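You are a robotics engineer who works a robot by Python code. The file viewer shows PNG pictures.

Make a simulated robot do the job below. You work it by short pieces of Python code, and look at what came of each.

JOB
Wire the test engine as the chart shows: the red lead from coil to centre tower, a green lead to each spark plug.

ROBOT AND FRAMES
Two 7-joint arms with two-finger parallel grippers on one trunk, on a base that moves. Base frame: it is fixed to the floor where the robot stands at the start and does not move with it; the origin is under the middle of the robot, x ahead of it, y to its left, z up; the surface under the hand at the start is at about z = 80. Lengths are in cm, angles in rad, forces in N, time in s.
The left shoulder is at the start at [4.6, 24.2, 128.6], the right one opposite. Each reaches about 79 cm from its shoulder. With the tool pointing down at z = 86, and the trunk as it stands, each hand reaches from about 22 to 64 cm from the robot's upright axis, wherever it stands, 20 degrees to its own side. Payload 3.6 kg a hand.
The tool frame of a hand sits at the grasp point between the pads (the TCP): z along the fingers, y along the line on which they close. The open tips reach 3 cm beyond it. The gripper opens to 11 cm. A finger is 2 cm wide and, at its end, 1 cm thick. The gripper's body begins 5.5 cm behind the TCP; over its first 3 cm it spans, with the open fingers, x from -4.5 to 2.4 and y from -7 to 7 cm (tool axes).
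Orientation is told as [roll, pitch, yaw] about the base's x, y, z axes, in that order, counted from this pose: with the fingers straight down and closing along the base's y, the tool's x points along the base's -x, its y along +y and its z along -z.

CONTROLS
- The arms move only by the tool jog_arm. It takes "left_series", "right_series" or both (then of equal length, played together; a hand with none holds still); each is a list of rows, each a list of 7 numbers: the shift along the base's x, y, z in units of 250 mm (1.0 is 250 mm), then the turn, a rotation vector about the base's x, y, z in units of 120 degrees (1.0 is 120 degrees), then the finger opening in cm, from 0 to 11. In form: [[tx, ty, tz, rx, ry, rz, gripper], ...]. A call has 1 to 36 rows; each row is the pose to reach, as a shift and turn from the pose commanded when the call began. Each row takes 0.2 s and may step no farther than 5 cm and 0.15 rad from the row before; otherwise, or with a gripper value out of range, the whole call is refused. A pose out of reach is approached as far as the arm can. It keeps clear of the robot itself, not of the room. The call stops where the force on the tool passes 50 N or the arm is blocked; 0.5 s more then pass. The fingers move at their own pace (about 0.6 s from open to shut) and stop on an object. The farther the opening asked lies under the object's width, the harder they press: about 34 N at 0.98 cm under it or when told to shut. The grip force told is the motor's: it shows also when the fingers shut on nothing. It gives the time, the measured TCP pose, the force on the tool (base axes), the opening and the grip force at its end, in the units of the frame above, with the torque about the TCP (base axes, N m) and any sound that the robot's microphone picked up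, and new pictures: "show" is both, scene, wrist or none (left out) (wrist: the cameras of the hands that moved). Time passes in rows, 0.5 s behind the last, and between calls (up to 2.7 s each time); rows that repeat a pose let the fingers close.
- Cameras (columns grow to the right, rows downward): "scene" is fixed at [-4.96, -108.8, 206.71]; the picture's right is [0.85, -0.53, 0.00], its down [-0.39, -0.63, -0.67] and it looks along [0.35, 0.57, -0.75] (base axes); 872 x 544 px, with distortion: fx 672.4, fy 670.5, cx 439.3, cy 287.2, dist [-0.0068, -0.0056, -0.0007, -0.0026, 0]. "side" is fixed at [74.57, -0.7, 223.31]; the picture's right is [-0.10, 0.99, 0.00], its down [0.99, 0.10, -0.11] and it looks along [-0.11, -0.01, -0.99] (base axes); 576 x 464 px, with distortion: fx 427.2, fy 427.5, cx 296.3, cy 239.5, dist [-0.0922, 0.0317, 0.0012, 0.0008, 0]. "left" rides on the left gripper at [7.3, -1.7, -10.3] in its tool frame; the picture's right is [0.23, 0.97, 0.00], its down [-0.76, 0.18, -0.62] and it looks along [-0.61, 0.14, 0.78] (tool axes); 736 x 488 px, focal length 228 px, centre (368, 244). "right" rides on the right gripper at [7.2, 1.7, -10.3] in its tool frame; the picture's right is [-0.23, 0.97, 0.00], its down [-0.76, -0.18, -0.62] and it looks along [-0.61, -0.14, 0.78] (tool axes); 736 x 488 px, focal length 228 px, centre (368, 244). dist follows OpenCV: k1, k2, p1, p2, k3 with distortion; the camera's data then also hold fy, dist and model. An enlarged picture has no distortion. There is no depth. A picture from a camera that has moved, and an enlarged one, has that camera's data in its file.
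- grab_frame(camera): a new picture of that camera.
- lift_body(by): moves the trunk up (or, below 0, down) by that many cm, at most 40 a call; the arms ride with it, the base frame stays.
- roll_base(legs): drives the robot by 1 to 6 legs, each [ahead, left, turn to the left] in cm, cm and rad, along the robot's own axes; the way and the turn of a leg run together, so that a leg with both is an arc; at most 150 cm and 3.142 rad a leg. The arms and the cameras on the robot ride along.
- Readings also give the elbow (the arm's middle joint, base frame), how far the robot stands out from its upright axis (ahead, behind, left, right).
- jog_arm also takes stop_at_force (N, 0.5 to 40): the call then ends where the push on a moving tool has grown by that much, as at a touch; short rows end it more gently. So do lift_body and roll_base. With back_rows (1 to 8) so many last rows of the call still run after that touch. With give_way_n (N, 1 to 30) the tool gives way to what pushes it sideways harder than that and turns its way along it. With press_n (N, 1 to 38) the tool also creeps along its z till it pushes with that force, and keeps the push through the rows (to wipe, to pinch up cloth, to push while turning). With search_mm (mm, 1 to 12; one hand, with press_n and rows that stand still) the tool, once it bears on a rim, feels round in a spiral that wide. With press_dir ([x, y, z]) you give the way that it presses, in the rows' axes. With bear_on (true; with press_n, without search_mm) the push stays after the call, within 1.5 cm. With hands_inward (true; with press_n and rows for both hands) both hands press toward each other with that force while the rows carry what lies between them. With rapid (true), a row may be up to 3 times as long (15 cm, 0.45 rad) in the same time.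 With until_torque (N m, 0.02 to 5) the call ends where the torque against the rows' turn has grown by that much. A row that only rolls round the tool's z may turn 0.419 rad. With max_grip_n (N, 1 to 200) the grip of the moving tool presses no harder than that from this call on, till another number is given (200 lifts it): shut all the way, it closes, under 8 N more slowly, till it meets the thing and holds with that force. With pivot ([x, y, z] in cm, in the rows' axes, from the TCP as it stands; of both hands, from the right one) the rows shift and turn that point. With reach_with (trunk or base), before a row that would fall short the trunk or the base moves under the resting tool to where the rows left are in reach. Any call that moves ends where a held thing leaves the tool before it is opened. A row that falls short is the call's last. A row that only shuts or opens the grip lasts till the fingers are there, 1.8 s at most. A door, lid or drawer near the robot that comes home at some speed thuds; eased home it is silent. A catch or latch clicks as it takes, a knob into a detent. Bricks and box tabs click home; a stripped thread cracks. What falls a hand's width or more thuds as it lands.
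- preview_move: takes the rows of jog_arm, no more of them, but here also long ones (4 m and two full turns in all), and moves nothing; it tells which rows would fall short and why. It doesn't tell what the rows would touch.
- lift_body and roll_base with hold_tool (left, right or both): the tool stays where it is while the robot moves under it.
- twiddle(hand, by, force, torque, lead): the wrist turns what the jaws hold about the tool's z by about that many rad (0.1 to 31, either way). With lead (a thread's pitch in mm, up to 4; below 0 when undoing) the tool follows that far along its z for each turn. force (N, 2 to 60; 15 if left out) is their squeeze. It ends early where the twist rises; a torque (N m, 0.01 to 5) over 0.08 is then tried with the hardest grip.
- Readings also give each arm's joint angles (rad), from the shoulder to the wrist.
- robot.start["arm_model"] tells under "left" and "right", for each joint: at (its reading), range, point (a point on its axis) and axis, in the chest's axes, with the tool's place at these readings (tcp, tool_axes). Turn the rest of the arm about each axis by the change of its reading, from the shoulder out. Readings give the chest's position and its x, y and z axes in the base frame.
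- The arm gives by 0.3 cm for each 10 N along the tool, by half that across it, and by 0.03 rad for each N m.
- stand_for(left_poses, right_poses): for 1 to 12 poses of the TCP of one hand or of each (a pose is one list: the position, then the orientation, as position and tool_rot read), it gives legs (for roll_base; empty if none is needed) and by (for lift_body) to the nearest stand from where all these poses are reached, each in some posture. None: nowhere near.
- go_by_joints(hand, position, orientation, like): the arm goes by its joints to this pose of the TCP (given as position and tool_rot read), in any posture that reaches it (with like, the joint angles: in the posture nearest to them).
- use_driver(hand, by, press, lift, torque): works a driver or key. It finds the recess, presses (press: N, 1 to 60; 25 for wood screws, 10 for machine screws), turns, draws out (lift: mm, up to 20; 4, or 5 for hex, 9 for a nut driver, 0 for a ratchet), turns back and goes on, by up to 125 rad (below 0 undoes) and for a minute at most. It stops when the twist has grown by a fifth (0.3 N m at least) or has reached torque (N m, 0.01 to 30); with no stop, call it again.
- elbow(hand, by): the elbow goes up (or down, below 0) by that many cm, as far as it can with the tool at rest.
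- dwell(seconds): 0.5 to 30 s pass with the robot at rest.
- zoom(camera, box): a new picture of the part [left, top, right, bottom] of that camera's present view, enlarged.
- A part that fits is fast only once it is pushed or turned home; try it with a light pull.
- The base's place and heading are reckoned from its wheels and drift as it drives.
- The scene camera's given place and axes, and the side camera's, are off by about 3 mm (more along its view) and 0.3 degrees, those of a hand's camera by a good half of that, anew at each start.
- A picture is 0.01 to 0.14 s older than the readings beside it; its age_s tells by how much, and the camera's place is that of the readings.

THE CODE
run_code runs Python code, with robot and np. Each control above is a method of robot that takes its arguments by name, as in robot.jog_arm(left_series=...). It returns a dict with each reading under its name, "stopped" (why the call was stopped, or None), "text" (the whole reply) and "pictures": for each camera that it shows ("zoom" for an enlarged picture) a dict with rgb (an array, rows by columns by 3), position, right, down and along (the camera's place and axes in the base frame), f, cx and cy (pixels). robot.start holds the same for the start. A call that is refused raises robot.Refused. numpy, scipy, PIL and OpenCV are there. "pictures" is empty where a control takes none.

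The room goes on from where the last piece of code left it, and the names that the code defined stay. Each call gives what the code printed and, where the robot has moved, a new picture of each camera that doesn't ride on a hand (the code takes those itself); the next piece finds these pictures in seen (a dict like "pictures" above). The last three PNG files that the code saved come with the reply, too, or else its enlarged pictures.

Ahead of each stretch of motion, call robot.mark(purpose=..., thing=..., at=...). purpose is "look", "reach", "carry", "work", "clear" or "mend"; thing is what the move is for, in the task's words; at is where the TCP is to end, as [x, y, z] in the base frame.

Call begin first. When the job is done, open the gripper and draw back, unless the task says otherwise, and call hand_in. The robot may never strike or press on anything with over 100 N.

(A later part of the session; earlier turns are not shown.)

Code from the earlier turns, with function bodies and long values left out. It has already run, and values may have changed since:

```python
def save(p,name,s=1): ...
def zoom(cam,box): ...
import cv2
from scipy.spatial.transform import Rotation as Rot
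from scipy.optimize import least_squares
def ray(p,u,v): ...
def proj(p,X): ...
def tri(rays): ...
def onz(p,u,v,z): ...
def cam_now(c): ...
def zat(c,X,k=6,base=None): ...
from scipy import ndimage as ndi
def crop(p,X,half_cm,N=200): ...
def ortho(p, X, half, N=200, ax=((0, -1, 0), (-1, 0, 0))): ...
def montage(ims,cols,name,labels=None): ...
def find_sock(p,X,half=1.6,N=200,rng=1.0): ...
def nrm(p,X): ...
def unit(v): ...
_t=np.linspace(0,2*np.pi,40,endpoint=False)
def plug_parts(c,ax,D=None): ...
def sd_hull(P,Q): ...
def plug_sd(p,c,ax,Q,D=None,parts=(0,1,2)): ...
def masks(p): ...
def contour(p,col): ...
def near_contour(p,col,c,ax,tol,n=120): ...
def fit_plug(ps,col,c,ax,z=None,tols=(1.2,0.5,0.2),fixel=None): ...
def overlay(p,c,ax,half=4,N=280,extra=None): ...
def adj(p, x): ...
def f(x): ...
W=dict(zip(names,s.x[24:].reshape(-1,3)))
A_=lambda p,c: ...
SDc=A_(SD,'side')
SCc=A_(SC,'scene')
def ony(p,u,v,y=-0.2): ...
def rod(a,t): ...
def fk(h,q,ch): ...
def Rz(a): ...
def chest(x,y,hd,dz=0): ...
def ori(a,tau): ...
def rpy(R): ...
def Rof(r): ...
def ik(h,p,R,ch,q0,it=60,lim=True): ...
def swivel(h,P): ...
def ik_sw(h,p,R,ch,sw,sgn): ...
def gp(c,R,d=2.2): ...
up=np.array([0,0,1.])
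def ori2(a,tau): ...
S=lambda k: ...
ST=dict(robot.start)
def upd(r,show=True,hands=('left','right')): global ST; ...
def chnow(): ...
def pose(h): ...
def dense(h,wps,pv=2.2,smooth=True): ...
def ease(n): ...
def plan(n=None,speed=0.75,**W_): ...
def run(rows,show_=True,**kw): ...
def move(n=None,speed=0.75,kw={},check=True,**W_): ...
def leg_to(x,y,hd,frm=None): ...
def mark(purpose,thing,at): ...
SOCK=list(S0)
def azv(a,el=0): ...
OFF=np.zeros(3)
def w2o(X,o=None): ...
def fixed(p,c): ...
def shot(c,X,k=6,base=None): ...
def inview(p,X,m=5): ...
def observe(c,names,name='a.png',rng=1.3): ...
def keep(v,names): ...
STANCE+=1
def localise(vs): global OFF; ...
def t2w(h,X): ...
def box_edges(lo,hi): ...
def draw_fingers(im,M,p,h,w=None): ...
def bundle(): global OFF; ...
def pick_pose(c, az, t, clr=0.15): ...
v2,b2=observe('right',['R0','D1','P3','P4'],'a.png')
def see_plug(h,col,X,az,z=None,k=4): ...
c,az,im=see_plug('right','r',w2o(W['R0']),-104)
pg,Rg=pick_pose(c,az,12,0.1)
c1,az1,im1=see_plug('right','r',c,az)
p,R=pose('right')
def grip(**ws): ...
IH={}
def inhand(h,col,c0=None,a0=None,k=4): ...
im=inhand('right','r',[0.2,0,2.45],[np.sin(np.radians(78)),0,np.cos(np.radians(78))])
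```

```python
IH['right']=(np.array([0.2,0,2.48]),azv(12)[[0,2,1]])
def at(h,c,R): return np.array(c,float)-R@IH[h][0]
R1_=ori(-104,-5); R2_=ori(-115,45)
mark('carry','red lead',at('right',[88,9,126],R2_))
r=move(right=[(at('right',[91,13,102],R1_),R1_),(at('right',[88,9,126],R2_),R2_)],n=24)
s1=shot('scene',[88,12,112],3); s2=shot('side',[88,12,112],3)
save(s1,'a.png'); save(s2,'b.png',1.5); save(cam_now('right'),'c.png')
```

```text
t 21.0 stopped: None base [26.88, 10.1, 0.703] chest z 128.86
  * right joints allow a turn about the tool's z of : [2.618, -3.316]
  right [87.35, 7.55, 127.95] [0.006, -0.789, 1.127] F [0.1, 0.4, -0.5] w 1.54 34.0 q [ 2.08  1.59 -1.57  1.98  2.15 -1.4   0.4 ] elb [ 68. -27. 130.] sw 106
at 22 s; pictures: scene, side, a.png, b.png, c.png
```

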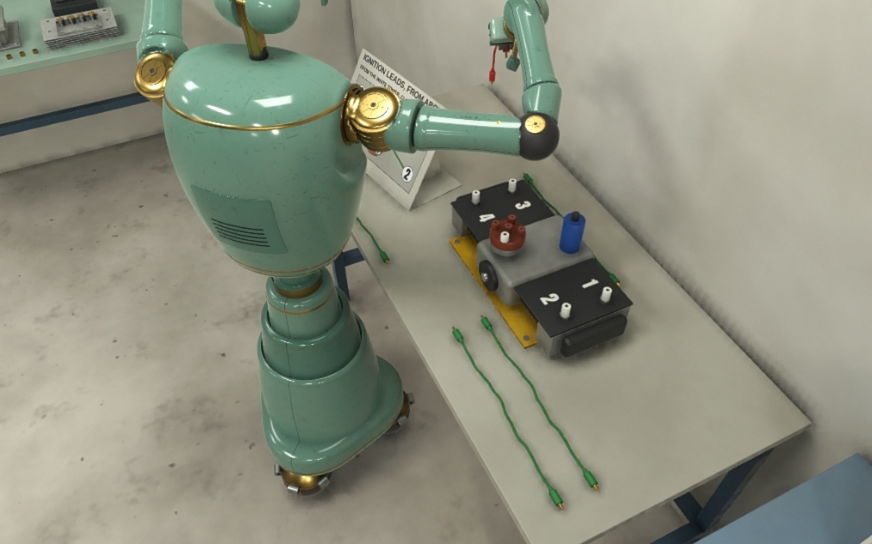

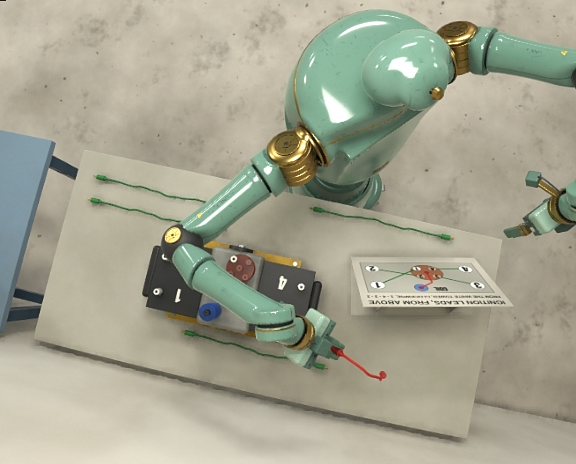

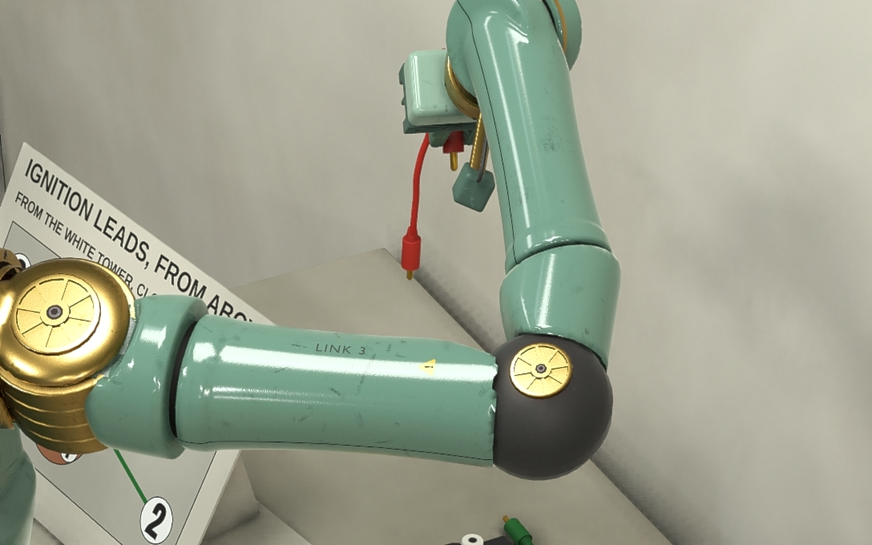

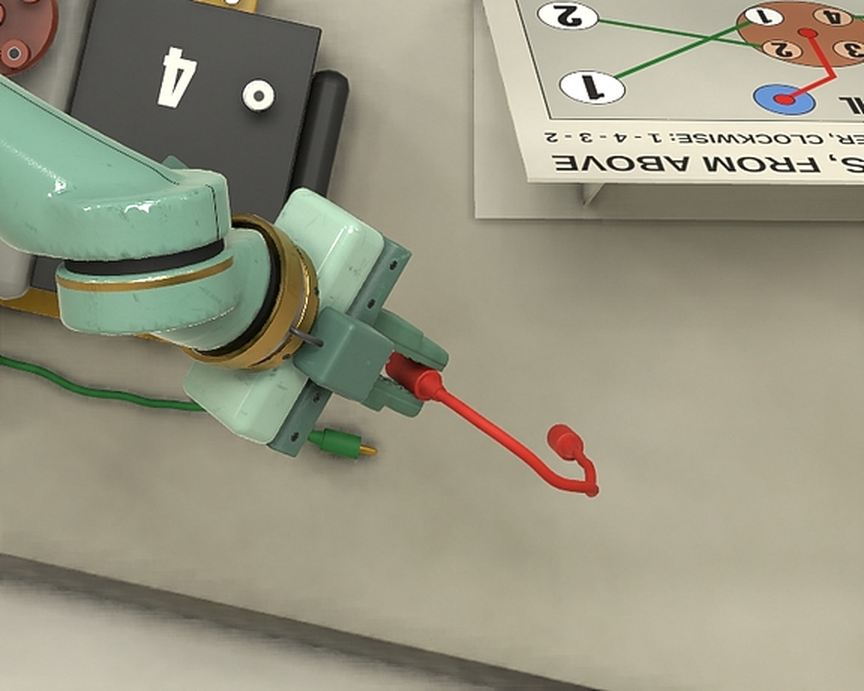

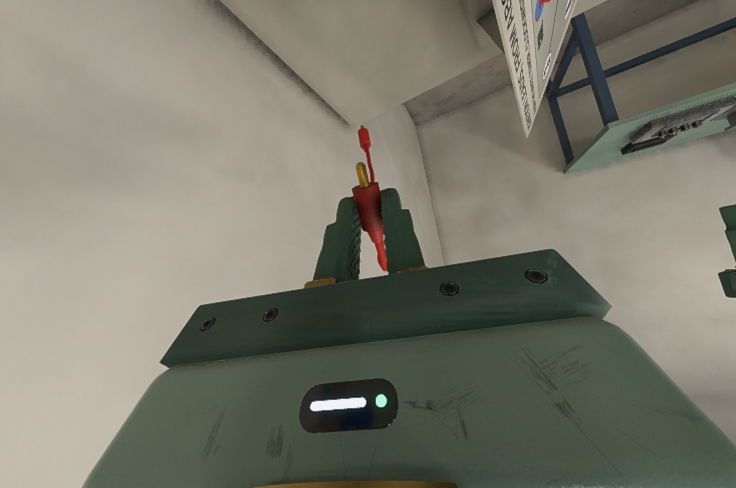

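```python
X,e=tri([ray(s1,411,253),ray(s2,564/1.5,441/1.5)]); print(X,e)
def hang(col,X,cams_,ax=(0,0,-1),name='a.png',tols=(2.5,1.0,0.4,0.15)):
    ps=[shot(c,X,6 if c in('scene','side') else 4) for c in cams_]
    c,ax,Qs,e=fit_plug(ps,col,X,ax,tols=tols)
    print('hanging',c,ax,'err',round(e,3),[len(Q) for Q in Qs])
    montage([overlay(p,c,ax,4,350) for p in ps],len(ps),name,list(cams_)); return c,ax
for i in range(3):
    X,ax=hang('r',X,['scene','side','right'])
r=robot.grab_frame(camera='right'); print(r['text'])
```

```text
[ 93.482  20.538 107.828] [0.1, 0.1]
hanging [ 95.335  21.236 106.255] [-0.033 -0.983 -0.183] err 0.062 [33, 94, 0]
hanging [ 95.823  21.236 107.717] [-0.205 -0.956 -0.212] err 0.049 [1, 120, 19]
hanging [ 95.995  21.628 107.16 ] [-0.163 -0.964 -0.208] err 0.034 [6, 120, 25]
taken
at 26 s; pictures: a.png
```

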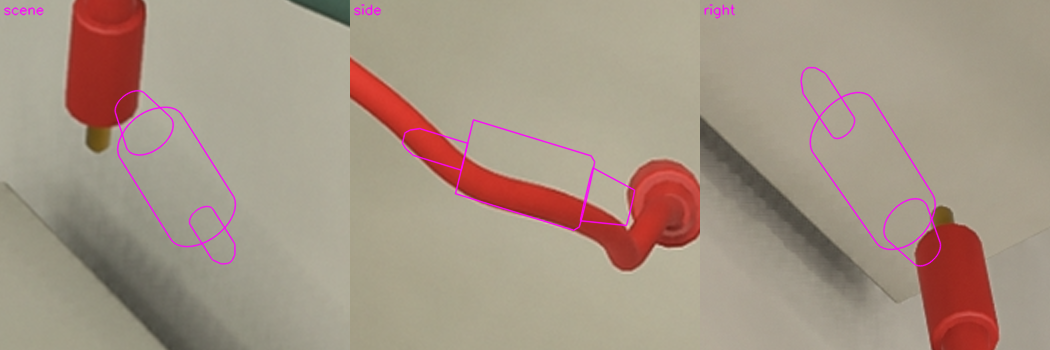

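```python
def blob(p,col,X,rad=6):
    green,red,gold=masks(p); m=ndi.binary_fill_holes(red if col=='r' else green); d=ndi.gaussian_filter(ndi.distance_transform_edt(m),3)
    z=(X-p['position'])@p['along']; s=p['f']/z; uv=proj(p,X); vv,uu=np.indices(d.shape); d[np.hypot(uu-uv[0],vv-uv[1])>rad*s]=0
    lab,n=ndi.label(d>0.55*s)
    if n==0: return None
    cs=np.array(ndi.center_of_mass(d,lab,range(1,n+1)))[:,::-1]; mx=np.array(ndi.maximum(d,lab,range(1,n+1)))/s
    return cs[np.argmin(np.linalg.norm(cs-uv,axis=1)/s+15*np.abs(mx-0.8))]
def hang(col,X,cams_,ax=(0,0,-1),name='a.png',rad=6):
    X=np.array(X,float); bs={c:cam_now(c) for c in cams_}
    ps=[shot(c,X,6 if c in('scene','side') else 3,bs[c]) for c in cams_]
    uv=[blob(p,col,X,rad) for p in ps]; rs=[ray(p,*u) for p,u in zip(ps,uv) if u is not None]
    if len(rs)>1: X,e=tri(rs); print('blob',X,e,end=' ')
    c,ax,Qs,e=fit_plug(ps,col,X,ax,tols=(0.6,0.3,0.15))
    print('hanging',c,ax,'err',round(e,3),[len(Q) for Q in Qs])
    montage([overlay(p,c,ax,4,350) for p in ps],len(ps),name,list(cams_)); return c,ax
X=np.array([94,23,108.]); b=cam_now('right')
for i in range(10):
    p=shot('side',X,6); u=blob(p,'r',X); print(onz(p,*u,108)[:2],end=' ')
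X,ax=hang('r',X,['scene','right'])
```

```text
[96.184 24.699] [96.181 24.699] [96.181 24.699] [96.181 24.699] [96.181 24.699] [96.184 24.701] [96.181 24.699] [96.184 24.701] [96.181 24.699] [96.181 24.699] blob [ 96.203  24.767 108.629] [0.02, 0.02] hanging [ 96.232  24.81  108.577] [ 0.113  0.175 -0.978] err 0.013 [120, 120]
at 26 s; pictures: a.png
```

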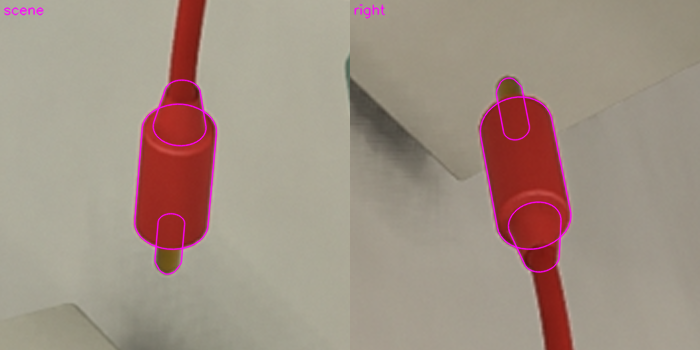

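```python
def ins_R(h,a):
    # hand leaning toward azimuth a, with the held plug upright
    ax=IH[h][1]; R=ori(a,np.degrees(np.arctan2(ax[0],ax[2]))); d=R@ax
    return Rot.align_vectors([[0,0,-1]],[d])[0].as_matrix()@R
def tilt(az,deg): return rod(np.cross(up,azv(az)),np.radians(deg))
Rh=tilt(140,30)@ori(-155,78)
for st in [(14,-19,0.4),(16,-22,0.3),(12,-18,0.45)]:
    ch=chest(*st); print(st)
    for h,n,c,R in [('right','hang',np.array([83,-26,122.]),Rh),('right','coil',S('coil'),ori(-155,78)),('left','hang',np.array([70,-15,106.]),ori(150,55)),('left','TC',S('TC'),ori(150,55))]:
        print('  ',h,n,*[None if q is None else np.round(q,1) for q in (ik_sw(h,gp(c,R),R,ch,sw,-1) for sw in (50,80,110))])
```

```text
(14, -19, 0.4)
   right hang [ 2.3  0.9 -2.8  2.  -0.  -1.2  2.3] [ 1.7  1.2 -1.9  2.  -0.1 -1.   1.7] [ 0.7  1.1 -0.7  2.   0.1 -0.9  1.1]
   right coil [ 1.7  0.9 -2.5  1.7 -0.3 -1.1  2.8] [ 1.2  1.  -1.6  1.7 -0.3 -0.8  2.2] [ 0.5  0.9 -0.8  1.7 -0.2 -0.6  1.5]
   left hang [ 1.9 -0.1 -2.2  1.5  0.6 -0.4  1.9] [ 1.6  0.  -1.8  1.5  0.9 -0.7  1.2] [ 1.3  0.1 -1.4  1.5  0.9 -0.9  0.9]
   left TC [ 1.7 -0.3 -2.3  1.2  0.4 -0.4  2. ] [ 1.5 -0.1 -1.9  1.2  0.7 -0.6  1.3] [ 1.2 -0.1 -1.5  1.2  0.8 -0.8  0.9]
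(16, -22, 0.3)
   right hang [ 2.2  0.7 -2.6  2.   0.1 -1.3  2.3] [ 1.7  1.  -1.9  2.   0.  -1.1  1.7] [ 1.   0.9 -1.   2.   0.1 -1.   1.1]
   right coil [ 1.7  0.6 -2.4  1.6 -0.1 -1.1  2.8] [ 1.3  0.8 -1.8  1.6 -0.2 -0.9  2.2] [ 0.8  0.8 -1.   1.6 -0.2 -0.7  1.6]
   left hang [ 1.9  0.1 -2.3  1.7  0.4 -0.5  2.1] [ 1.6  0.3 -1.9  1.7  0.8 -0.7  1.4] [ 1.2  0.3 -1.4  1.7  0.9 -1.   1. ]
   left TC [ 1.8 -0.  -2.3  1.5  0.3 -0.6  2.2] [ 1.5  0.1 -1.9  1.5  0.6 -0.7  1.5] [ 1.1  0.2 -1.5  1.5  0.7 -0.9  1. ]
(12, -18, 0.45)
   right hang [ 2.4  1.  -2.8  2.  -0.1 -1.2  2.3] [ 1.7  1.3 -1.9  2.  -0.1 -1.   1.7] [ 0.6  1.1 -0.5  2.   0.1 -0.8  1. ]
   right coil [ 1.7  0.9 -2.5  1.6 -0.3 -1.   2.8] [ 1.1  1.1 -1.5  1.7 -0.4 -0.7  2.2] [ 0.5  0.9 -0.6  1.7 -0.2 -0.5  1.5]
   left hang [ 1.8 -0.2 -2.2  1.3  0.7 -0.3  1.6] [ 1.6 -0.1 -1.8  1.3  1.  -0.6  1.1] [ 1.3 -0.1 -1.4  1.3  1.  -0.9  0.8]
   left TC [ 1.7 -0.4 -2.3  1.   0.6 -0.3  1.7] [ 1.4 -0.3 -1.9  1.   0.9 -0.4  1.1] [ 1.2 -0.2 -1.5  1.   0.9 -0.7  0.7]
at 26 s; pictures: none, as the robot has not moved
```

```python
ph=at('right',[83,-26,123],Rh)
mark('carry','red lead',ph)
r=upd(robot.roll_base(legs=[leg_to(17,-21,0.28)])); STANCE+=1
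Rl=ori(150,55)
rows,tr=plan(right=[(ph,Rh)],left=[(gp([70,-15,107],Rl,13),Rl,6)],speed=0.7)
print(len(rows['left_series']),robot.preview_move(**rows)['text'])
```

```text
t 29.7 stopped: None base [16.43, -20.73, 0.286] chest z 128.75
  left [58.01, 3.59, 132.31] [0.002, 0.0, 0.288] F [0.0, -0.5, -0.7] w 10.99 0.1 q [ 2.25  0.41 -1.74  1.42  2.86 -2.15  1.75] elb [ 35.  20. 145.] sw 73
  right [70.9, -48.19, 127.9] [0.005, -0.794, 0.709] F [0.2, -0.7, -0.6] w 1.54 34.4 q [ 2.08  1.59 -1.57  1.98  2.14 -1.39  0.39] elb [ 39. -72. 130.] sw 106
17 every row is in reach
at 30 s; pictures: scene, side
```

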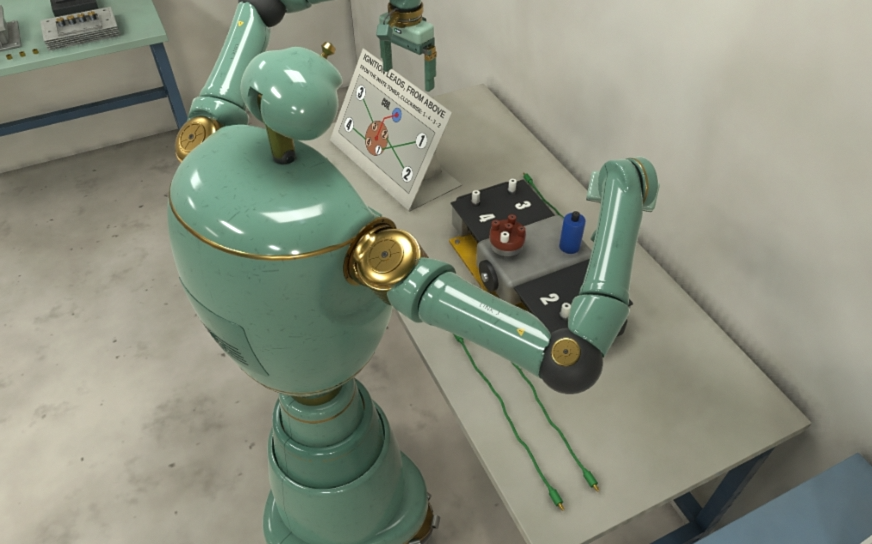

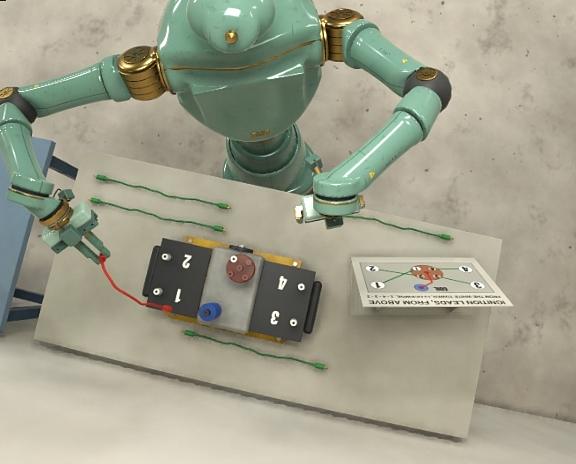

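```python
Rm=tilt(100,30)@ori(-148,78)
r=move(right=[(at('right',[80,-33,125],Rm),Rm),(ph,Rh)],left=[(gp([70,-15,107],Rl,13),Rl,6)],n=22)
save(cam_now('left'),'a.png',1.3); save(cam_now('right'),'b.png',1.3)
```

```text
t 36.8 stopped: None base [16.44, -20.71, 0.286] chest z 129.12
  * left joints allow a turn about the tool's z of : [5.76, -2.443]
  * right joints allow a turn about the tool's z of : [3.665, -5.236]
  right [80.58, -26.88, 123.31] [-1.624, -1.098, 2.009] F [0.7, 0.4, -0.9] w 1.54 34.0 q [ 1.47  1.01 -1.57  2.03  0.05 -1.08  1.52] elb [ 53. -61. 126.] sw 90
  left [60.82, -9.67, 114.42] [-0.004, -0.958, -0.52] F [-0.1, 0.2, 0.3] w 5.99 0.1 q [ 1.44  0.55 -1.47  2.15  1.   -1.18  1.29] elb [ 37.  25. 124.] sw 98
at 37 s; pictures: scene, side, a.png, b.png
```

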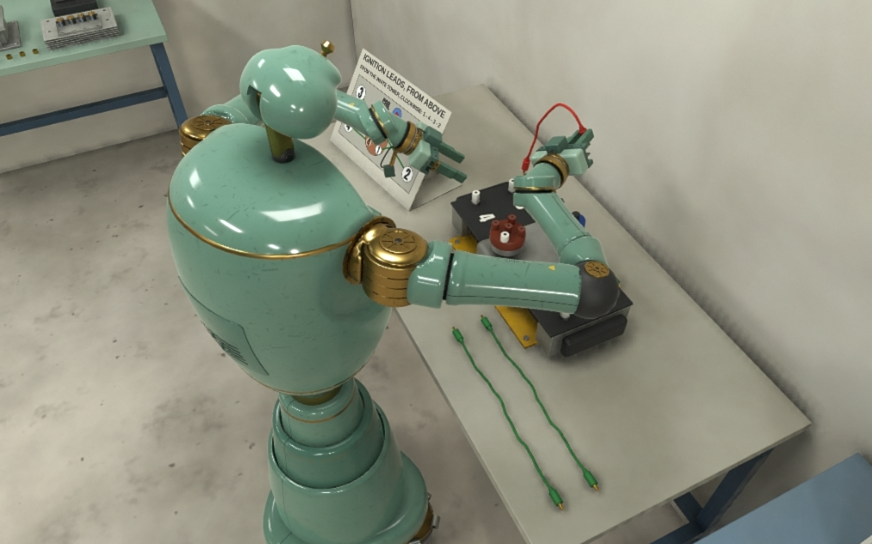

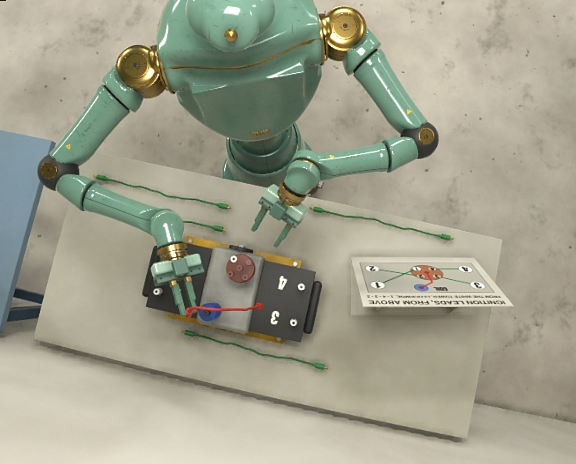

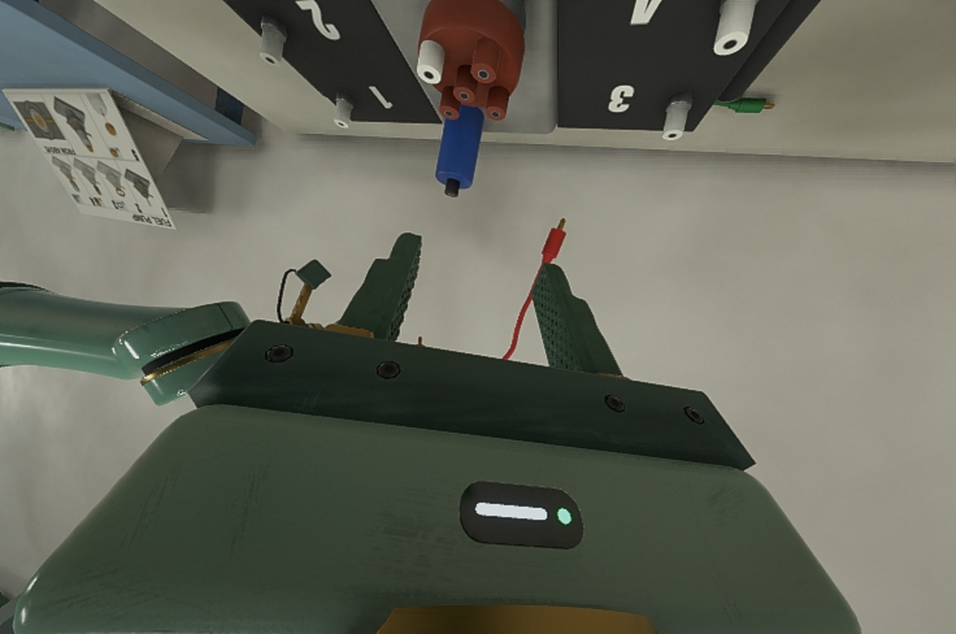

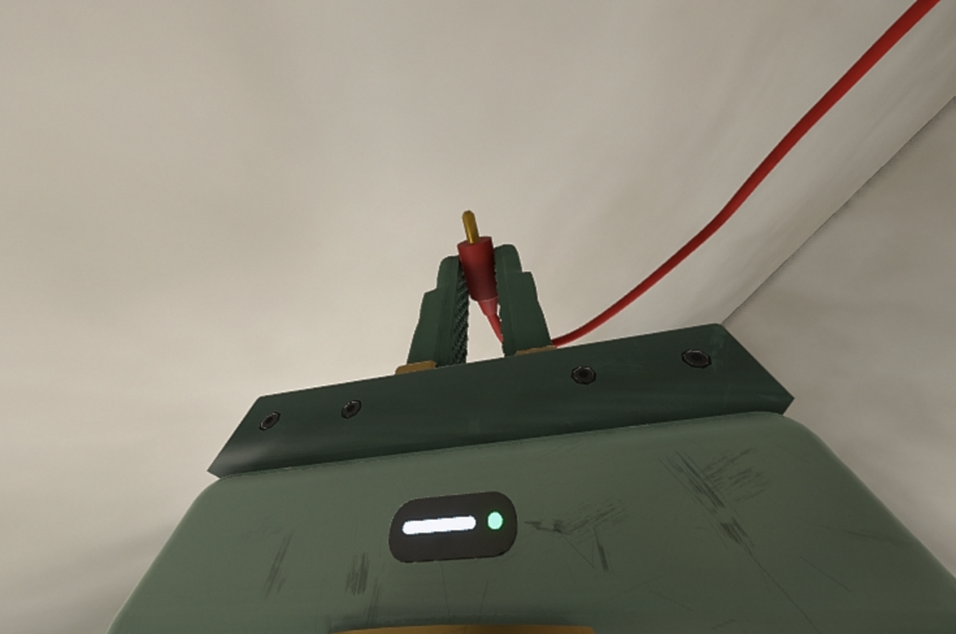

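```python
v3,b3=observe('left',SOCK+['D1'],'b.png',rng=1.6)
X=tri([ray(SCc,527,163),ray(SDc,261,306)])[0]; print(X)
for i in range(4):
    p=shot('side',X,6); u=blob(p,'r',X); print(onz(p,*u,X[2])[:2],end=' ')
X,ax=hang('r',X,['scene','side'])
```

```text
T1 [-0.086 -0.163] 21.854; T4 [-0.067 -0.201] 16.088; T3 [-0.105 -0.201] 15.623; T2 [-0.125 -0.163] 15.208; TC [-0.086 -0.163] 15.452; coil [-0.278 -0.163] 7.857; P1 [-0.278  0.01 ] 16.818; P2 [-0.144  0.01 ] 12.607; P3 [-0.086 -0.335] 20.729; P4 [-0.01  -0.316] 23.896; D1 [-0.024 -0.419] 0.02; 
[ 81.365  -9.831 106.835]
[ 80.82  -10.739] [ 80.819 -10.74 ] [ 80.819 -10.739] [ 80.82 -10.74] blob [ 80.814 -10.74  106.701] [0.02, 0.02] hanging [ 80.813 -10.728 106.66 ] [ 0.031  0.204 -0.978] err 0.014 [120, 120]
at 39 s; pictures: b.png, a.png
```

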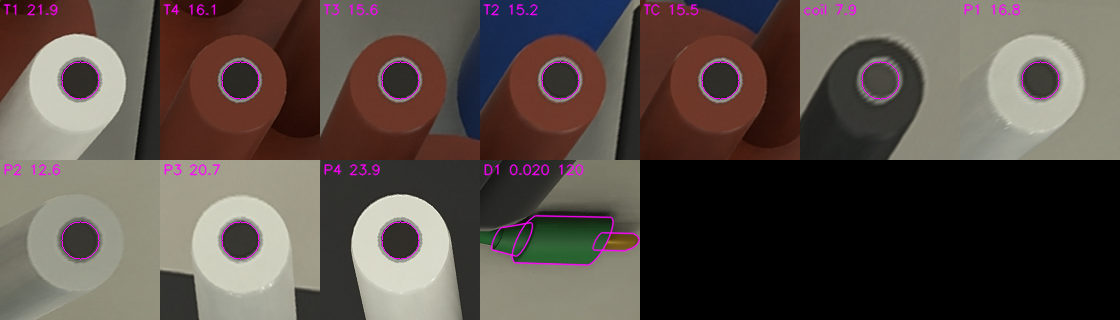

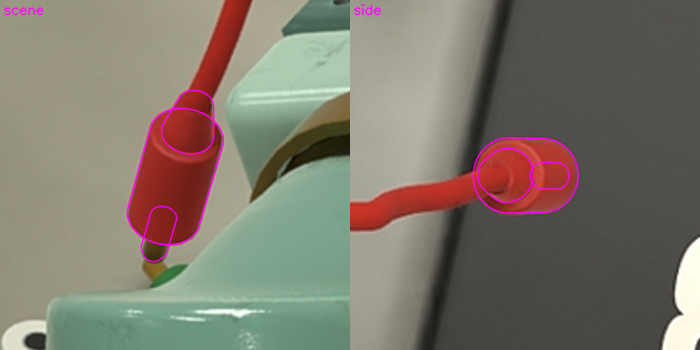

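```python
keep(v2,['R0','D1']); keep(v3,SOCK); bundle()
X,ax=hang('r',X,['scene','side','left'])
def air_pose(X,ax,a,tau,c=(0.2,0,2.3)):
    R=Rot.align_vectors([ax],[[0,0,-1]])[0].as_matrix()@ori(a,tau); return X-R@np.array(c),R
pl,Rl=air_pose(X,ax,132,52); print(pl,rpy(Rl))
mark('reach','red lead',pl)
r=move(left=[(pl-Rl[:,2]*6,Rl,5),(pl,Rl,4.5)],n=16)
X,ax=hang('r',X,['scene','side','left'])
p,R=pose('left'); print(R.T@(X-p),R.T@ax)
```

```text
scene [-0.121  0.059  0.398] [0.133 0.255 0.338]
side [-0.125 -0.082  0.175] [-0.018  0.002  0.071]
left [ 0.007 -0.016 -0.017] [-0.02   0.     0.095]
right [-0.17   0.006  0.028] [-0.074  0.057  0.032]
TC [ 71.231 -18.012  97.822] R0 [89.975 10.204 80.828] OFF [-0.213 -0.668 -0.013] dl [0.079 0.002] cost 20.97435965068761 noise [0.119 0.024 0.073 0.001 0.001 0.001]
blob [ 81.009 -11.107 106.583] [0.03, 0.01, 0.03] hanging [ 80.998 -11.103 106.551] [ 0.027  0.192 -0.981] err 0.019 [120, 120, 120]
[ 79.822 -10.171 108.306] [ 0.209 -0.77  -0.994]
t 42.1 stopped: None base [16.44, -20.71, 0.286] chest z 129.12
  * left joints allow a turn about the tool's z of : [2.793, -3.665]
  left [79.86, -10.09, 108.29] [0.203, -0.77, -0.991] F [-0.7, 0.3, -0.1] w 4.51 0.0 q [ 1.45  0.08 -1.46  0.95  1.72 -0.88 -0.15] elb [ 44.  12. 123.] sw 100
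blob [ 81.723 -11.032 106.728] [0.09, 0.08, 0.14] hanging [ 81.738 -11.013 106.757] [ 0.073  0.209 -0.975] err 0.043 [120, 120, 120]
[-0.226  0.569  2.521] [0.776 0.049 0.629]
at 43 s; pictures: scene, side, a.png
```

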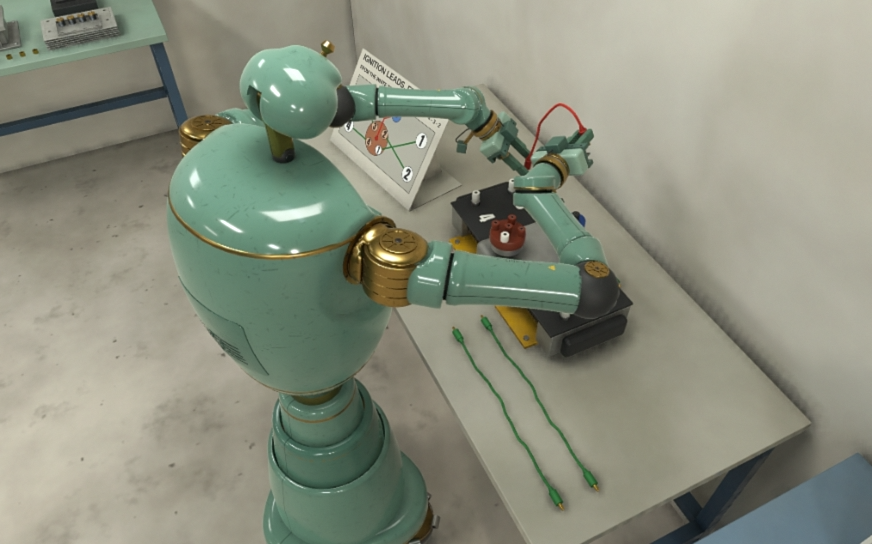

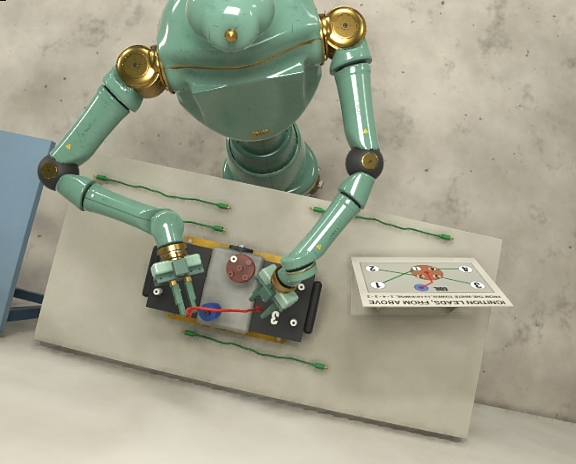

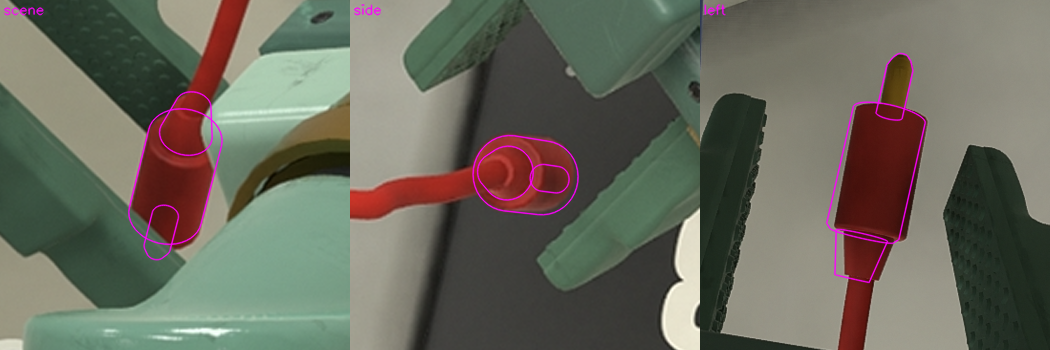

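```python
for i in range(3):
    X,ax=hang('r',X,['scene','side','left']); print(R.T@(X-p),R.T@ax)
```

```text
blob [ 81.694 -11.055 106.695] [0.04, 0.09, 0.11] hanging [ 81.693 -11.063 106.705] [ 0.073  0.211 -0.975] err 0.047 [120, 120, 120]
[-0.202  0.495  2.556] [0.777 0.051 0.628]
blob [ 81.696 -11.077 106.673] [0.03, 0.09, 0.11] hanging [ 81.695 -11.08  106.678] [ 0.075  0.21  -0.975] err 0.044 [120, 120, 120]
[-0.194  0.482  2.584] [0.775 0.052 0.63 ]
blob [ 81.696 -11.091 106.66 ] [0.03, 0.09, 0.11] hanging [ 81.689 -11.099 106.664] [ 0.077  0.214 -0.974] err 0.043 [120, 120, 120]
[-0.193  0.463  2.599] [0.776 0.056 0.628]
at 50 s; pictures: a.png
```

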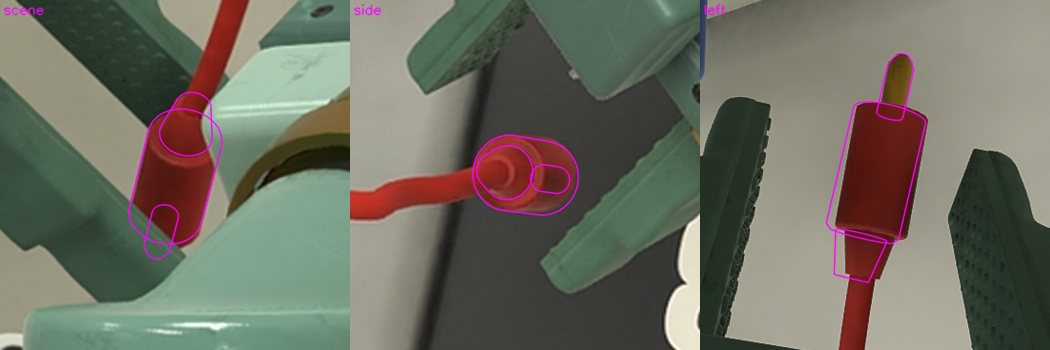

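```python
def close_on(h,dt,w0):
    p,R=pose(h); d=R@np.array(dt)/25
    return run({h+'_series':[[*(d*0.5),0,0,0,w0],[*d,0,0,0,(w0+2)/2],[*d,0,0,0,2.2],[*d,0,0,0,0]]})
r=close_on('left',[-0.35,0.55,0.3],3.8)
def finger_hidden(h,p,Q,m=0.12):
    bad=np.zeros(len(Q),bool); w=max(ST[h+'_grip_width']/2-0.05,0.7)
    for s in (1,-1):
        C=t2w(h,[[x,y,z] for x in(-1,1) for y in(s*w,s*(w+1.3)) for z in(-5,3)])
        bad|=sd_hull(nrm(p,C),Q)*14<m
    return bad
def inhand(h,col,c0=None,a0=None,others=(),name='a.png',sp=0.15,sa=0.05):
    p,R=pose(h); c0=IH[h][0] if c0 is None else np.array(c0,float); a0=IH[h][1] if a0 is None else unit(a0)
    ps=[shot(h,p+R@(c0+0.5*a0),4)]+[shot(c,p+R@c0,6 if c in('scene','side') else 5) for c in others]
    th0=np.arctan2(a0[0],a0[2]); x=np.r_[c0,th0,0,0,0,0]
    def pl_(x): return x[:3],np.array([np.sin(x[3])*np.cos(x[4]),np.sin(x[4]),np.cos(x[3])*np.cos(x[4])])
    for tol in (0.4,0.15,0.07):
        c,a=pl_(x); Qs=[]
        for i,z in enumerate(ps):
            Q=near_contour(z,col,p+R@c+(x[5:] if i else 0),R@a,tol,2000); Q=Q[~finger_hidden(h,z,Q)] if (i==0 and len(Q)) else Q; Qs.append(Q[:150])
        def f(x):
            c,a=pl_(x); r=[plug_sd(z,p+R@c+(x[5:] if i else 0),R@a,Q)/(0.1 if i==0 else 0.2) for i,(z,Q) in enumerate(zip(ps,Qs)) if len(Q)]
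            r=np.concatenate(r); r=np.sign(r)*np.sqrt(2*0.04*(np.sqrt(1+r*r/0.04)-1))
            return np.r_[r,(x[:3]-c0)/sp,(x[3]-th0)/sa,x[4]/0.03,x[5:]/0.12]
        s=least_squares(f,x,max_nfev=40); x=s.x
    IH[h]=pl_(x); c,a=IH[h]
    print(h,'in hand',c,'angle',round(np.degrees(x[3]),1),'side',round(np.degrees(x[4]),1),'tip',c+2.83*a,'shift',x[5:],[len(Q) for Q in Qs])
    montage([overlay(z,p+R@c+(x[5:] if i else 0),R@a,3.5,400) for i,z in enumerate(ps)],len(ps),name)
inhand('left','r',[0.16,0,2.3],[0.776,0,0.63],('side','scene'),'a.png',sp=0.25)
inhand('right','r',others=('side',),name='b.png')
```

```text
t 54.4 stopped: None base [16.44, -20.71, 0.286] chest z 129.12
  * left_mean force : [0.03, 0.05, 0.17]
  * right_mean force : [0.08, 0.07, -0.58]
  * left joints allow a turn about the tool's z of : [2.793, -3.665]
  left [80.47, -9.99, 108.49] [0.209, -0.765, -0.999] F [0.8, -0.7, -0.3] w 1.52 34.1 q [ 1.45  0.05 -1.45  0.89  1.74 -0.89 -0.2 ] elb [ 44.  11. 123.] sw 100
left in hand [0.265 0.069 2.545] angle 50.1 side 0.6 tip [2.435 0.099 4.362] shift [-0.014 -0.048  0.066] [150, 113, 81]
right in hand [0.141 0.02  2.637] angle 77.3 side 0.0 tip [2.902 0.022 3.258] shift [ 0.001  0.016 -0.001] [150, 134]
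at 55 s; pictures: scene, side, a.png, b.png
```

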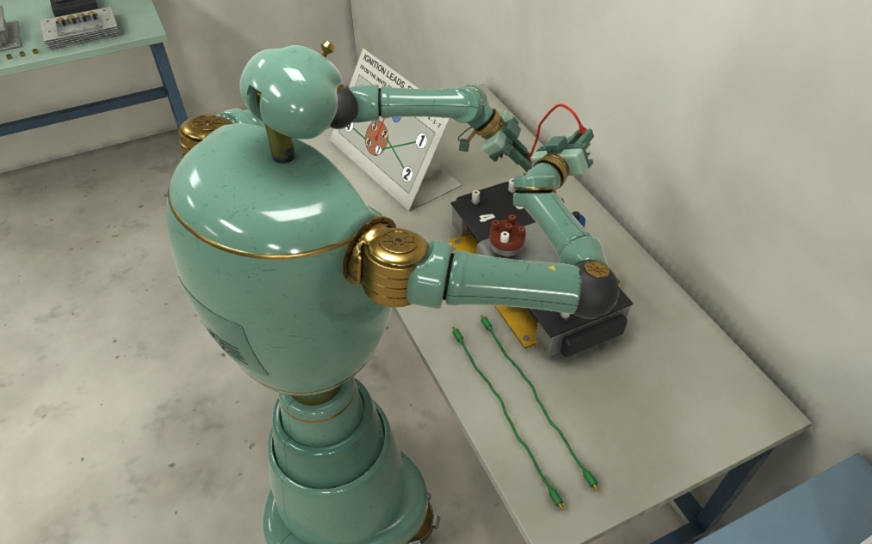

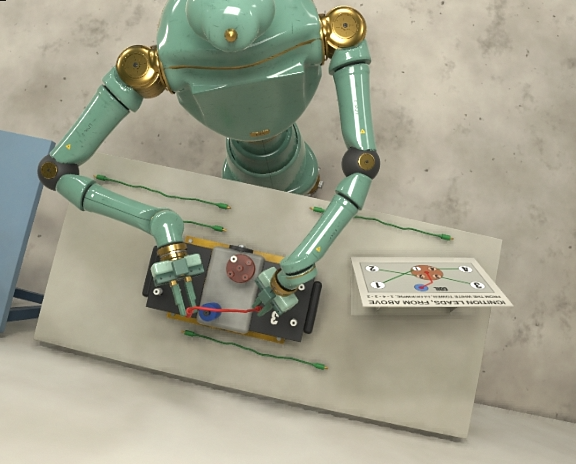

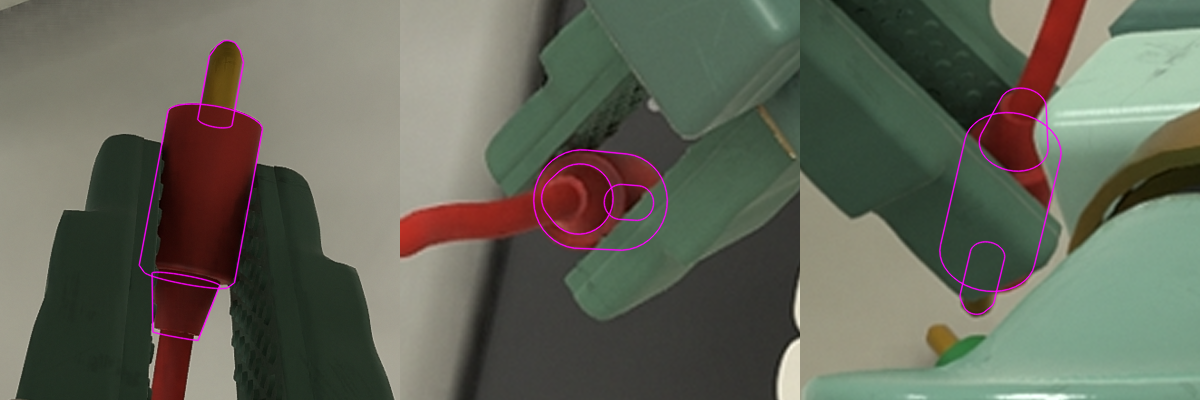

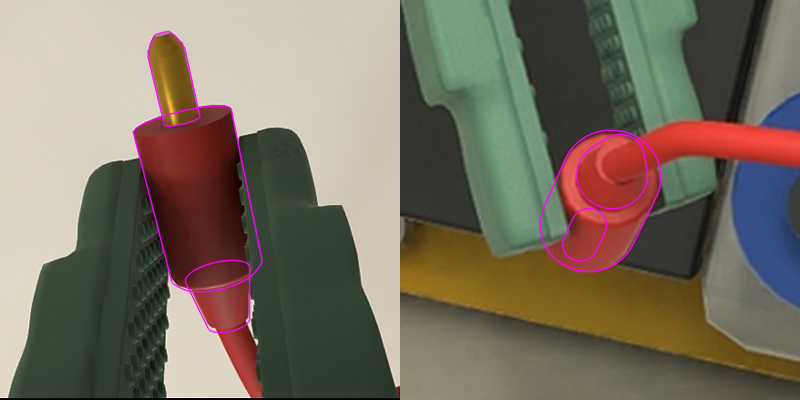

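```python
def grid(lo,hi,st=0.8):
    g=np.meshgrid(*[np.linspace(l,h,max(2,int(np.ceil((h-l)/st))+1)) for l,h in zip(lo,hi)],indexing='ij'); return np.stack(g,-1).reshape(-1,3)
def hand_pts(h,w):
    sy=1 if h=='right' else -1; w=max(w,1.65)/2; D={}
    D['fing']=np.c_[np.vstack([grid([-1,s*w,0],[1,s*(w+1),3],0.4) for s in(1,-1)]+[grid([-1.05,s*w,-5.5],[1.05,s*(w+1.5),0],0.5) for s in(1,-1)])]
    D['fing']=np.c_[D['fing'],np.zeros(len(D['fing']))]
    B=np.vstack([grid([-2.4,-6.1,-10.5],[2.4,6.1,-5.5],1.2),grid([-4.5,-1.8,-10.5],[-2.4,1.8,-7],1.2)]); D['body']=np.c_[B,np.zeros(len(B))]
    D['cam']=np.array([[8.1,1.9*sy,-11.3,2.3],[5.5,1.3*sy,-12.5,1.2]])
    D['wrist']=np.array([[0,0,-12,3.6],[0,0,-15,3.6],[0,0,-19,6.2]])
    return D
def sd_box(P,c,half,yaw):
    q=np.abs((P-c)@Rz(yaw))-half; return np.linalg.norm(np.maximum(q,0),axis=1)+np.minimum(q.max(1),0)
def sd_cyl(P,c,r,z1,z0=80):
    q=np.c_[np.linalg.norm(P[:,:2]-c[:2],axis=1)-r,np.abs(P[:,2]-(z0+z1)/2)-(z1-z0)/2]; return np.linalg.norm(np.maximum(q,0),axis=1)+np.minimum(q.max(1),0)
PLUGGED=set(); CABLES={}
def o2w(P): return (np.array(P)-W['TC']-[OFF[0],OFF[1],0])@Rz(OFF[2])+W['TC']
def world_sd(P,skip=()):
    P=o2w(P); ec=np.mean([W[k] for k in('P1','P2','P3','P4')],0); D={}
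    D['table']=sd_box(P,np.array([77.5,-10,75]),[34.3,74.7,5],-0.108)
    D['engine']=np.minimum(sd_box(P,np.r_[ec[:2],84.5],[11.2,25,4.5],-0.111),np.minimum(sd_box(P,np.r_[ec[:2],85.2],[12.3,8,5.2],-0.111),sd_box(P,np.r_[ec[:2],84],[8.5,27.8,4],-0.111)))
    D['cap']=sd_cyl(P,W['TC'],4.5,96.1); D['coilbody']=sd_cyl(P,W['coil'],2.5,99.1)
    for k in SOCK:
        if k in skip: continue
        D[k]=sd_cyl(P,W[k],0.9,W[k][2]) 
        if k in PLUGGED: D[k]=np.minimum(D[k],np.minimum(sd_cyl(P,W[k],0.85,W[k][2]+2.85),sd_cyl(P,W[k],0.5,W[k][2]+4.5)))
    o=np.array([63.2,16.5,80]); e1=np.array([-4.1,41.9,0]); e2=np.array([15.1,1.4,26.4]); u=np.clip((P-o)@e1/(e1@e1),0,1); v=np.clip((P-o)@e2/(e2@e2),0,1)
    D['chart']=np.linalg.norm(P-o-u[:,None]*e1-v[:,None]*e2,axis=1)
    for k,C in CABLES.items(): D['cable'+k]=np.linalg.norm(P[:,None]-C[None],axis=-1).min(1)-0.3
    return D
def clear(h,Ps,Rs_,w=1.7,skip=(),lim=4):
    H=hand_pts(h,w); best={}
    for p,R in zip(Ps,Rs_):
        for part,Q in H.items():
            for k,d in world_sd(Q[:,:3]@R.T+p,skip).items():
                best[part,k]=min(best.get((part,k),99),float((d-Q[:,3]).min()))
    print(h,'clearance',[(a+'-'+b,round(d,1)) for (a,b),d in sorted(best.items(),key=lambda t:t[1]) if d<lim])
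def over(h,k,a,gap):
    R=ins_R(h,a); tip=IH[h][0]+2.83*IH[h][1]; return w2o(W[k])+gap*up-R@tip,R
pr,Rr=over('right','coil',-150,0.8); pl,Rl=over('left','TC',150,0.8)
rows,tr=plan(right=[(pr+[0,0,4],Rr),(pr,Rr)],left=[(pl+[1,1,3],Rl),(pl,Rl)],n=16)
print(robot.preview_move(**rows)['text'])
for h in tr: clear(h,*tr[h])
clear('right',[pr-2.2*up],[Rr]); clear('left',[pl-2.2*up],[Rl])
```

```text
every row is in reach
right clearance [('fing-coil', 2.7)]
left clearance [('fing-TC', 2.8), ('fing-T1', 2.9), ('fing-T3', 2.9), ('fing-T4', 3.4), ('fing-T2', 3.5)]
right clearance [('fing-coil', 0.5), ('fing-coilbody', 2.2)]
left clearance [('fing-TC', 0.6), ('fing-T1', 0.8), ('fing-T3', 1.0), ('fing-T4', 1.7), ('fing-T2', 2.1), ('fing-cap', 2.3)]
at 55 s; pictures: scene, side
```

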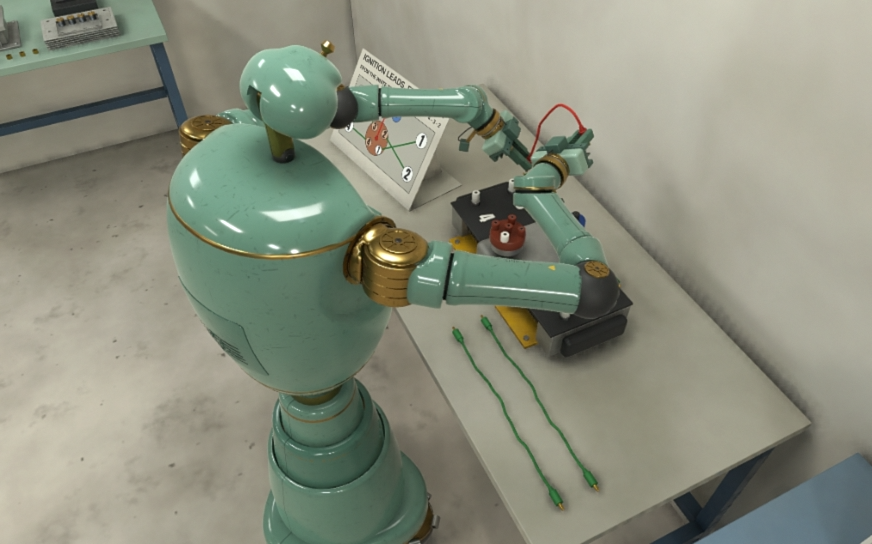

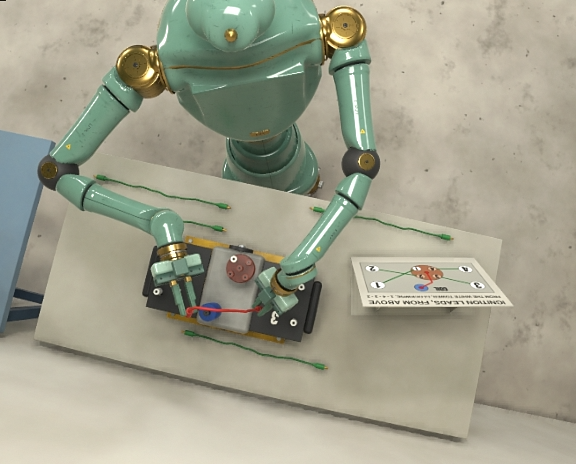

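```python
mark('carry','red lead',pr)
r=run(rows)
def views(k,cs,name='a.png',half=4,N=400,dz=1.0):
    X=w2o(W[k])+dz*up; ims=[];lab=[]
    for c in cs:
        b=cam_now(c)
        if not inview(b,X): continue
        p=shot(c,X,6 if c in('scene','side') else float(np.clip(np.linalg.norm(X-b['position'])/5,3,6)),b); im,M=crop(p,X,half,N)
        uv=proj(p,w2o(W[k])+0.345*np.c_[np.cos(_t),np.sin(_t),0*_t])@M[:,:2].T+M[:,2]; cv2.polylines(im,[(uv*16).astype(np.int32)],True,(255,0,255),1,cv2.LINE_AA,4)
        ims.append(np.ascontiguousarray(im[::-1,::-1]) if c in('left','right') else im); lab.append(c+' '+k)
    montage(ims,len(ims),name,lab)
views('coil',['right','left','side','scene'],'a.png',N=380); views('TC',['left','right','side','scene'],'b.png',N=380)
```

```text
t 58.1 stopped: None base [16.44, -20.71, 0.286] chest z 128.86
  * left joints allow a turn about the tool's z of : [5.585, -2.618]
  * right joints allow a turn about the tool's z of : [3.491, -5.76]
  right [82.55, -27.56, 104.96] [-0.012, -1.347, 0.532] F [0.2, 0.0, 0.6] w 1.54 34.2 q [ 1.14  0.94 -1.52  1.73 -0.24 -0.67  1.96] elb [ 52. -60. 119.] sw 88
  left [69.46, -18.26, 103.34] [-0.015, -0.879, -0.514] F [0.0, 0.5, -0.3] w 1.52 33.8 q [ 1.3   0.15 -1.58  1.55  0.87 -0.96  1.13] elb [ 42.  14. 118.] sw 101
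at 58 s; pictures: scene, side, a.png, b.png
```

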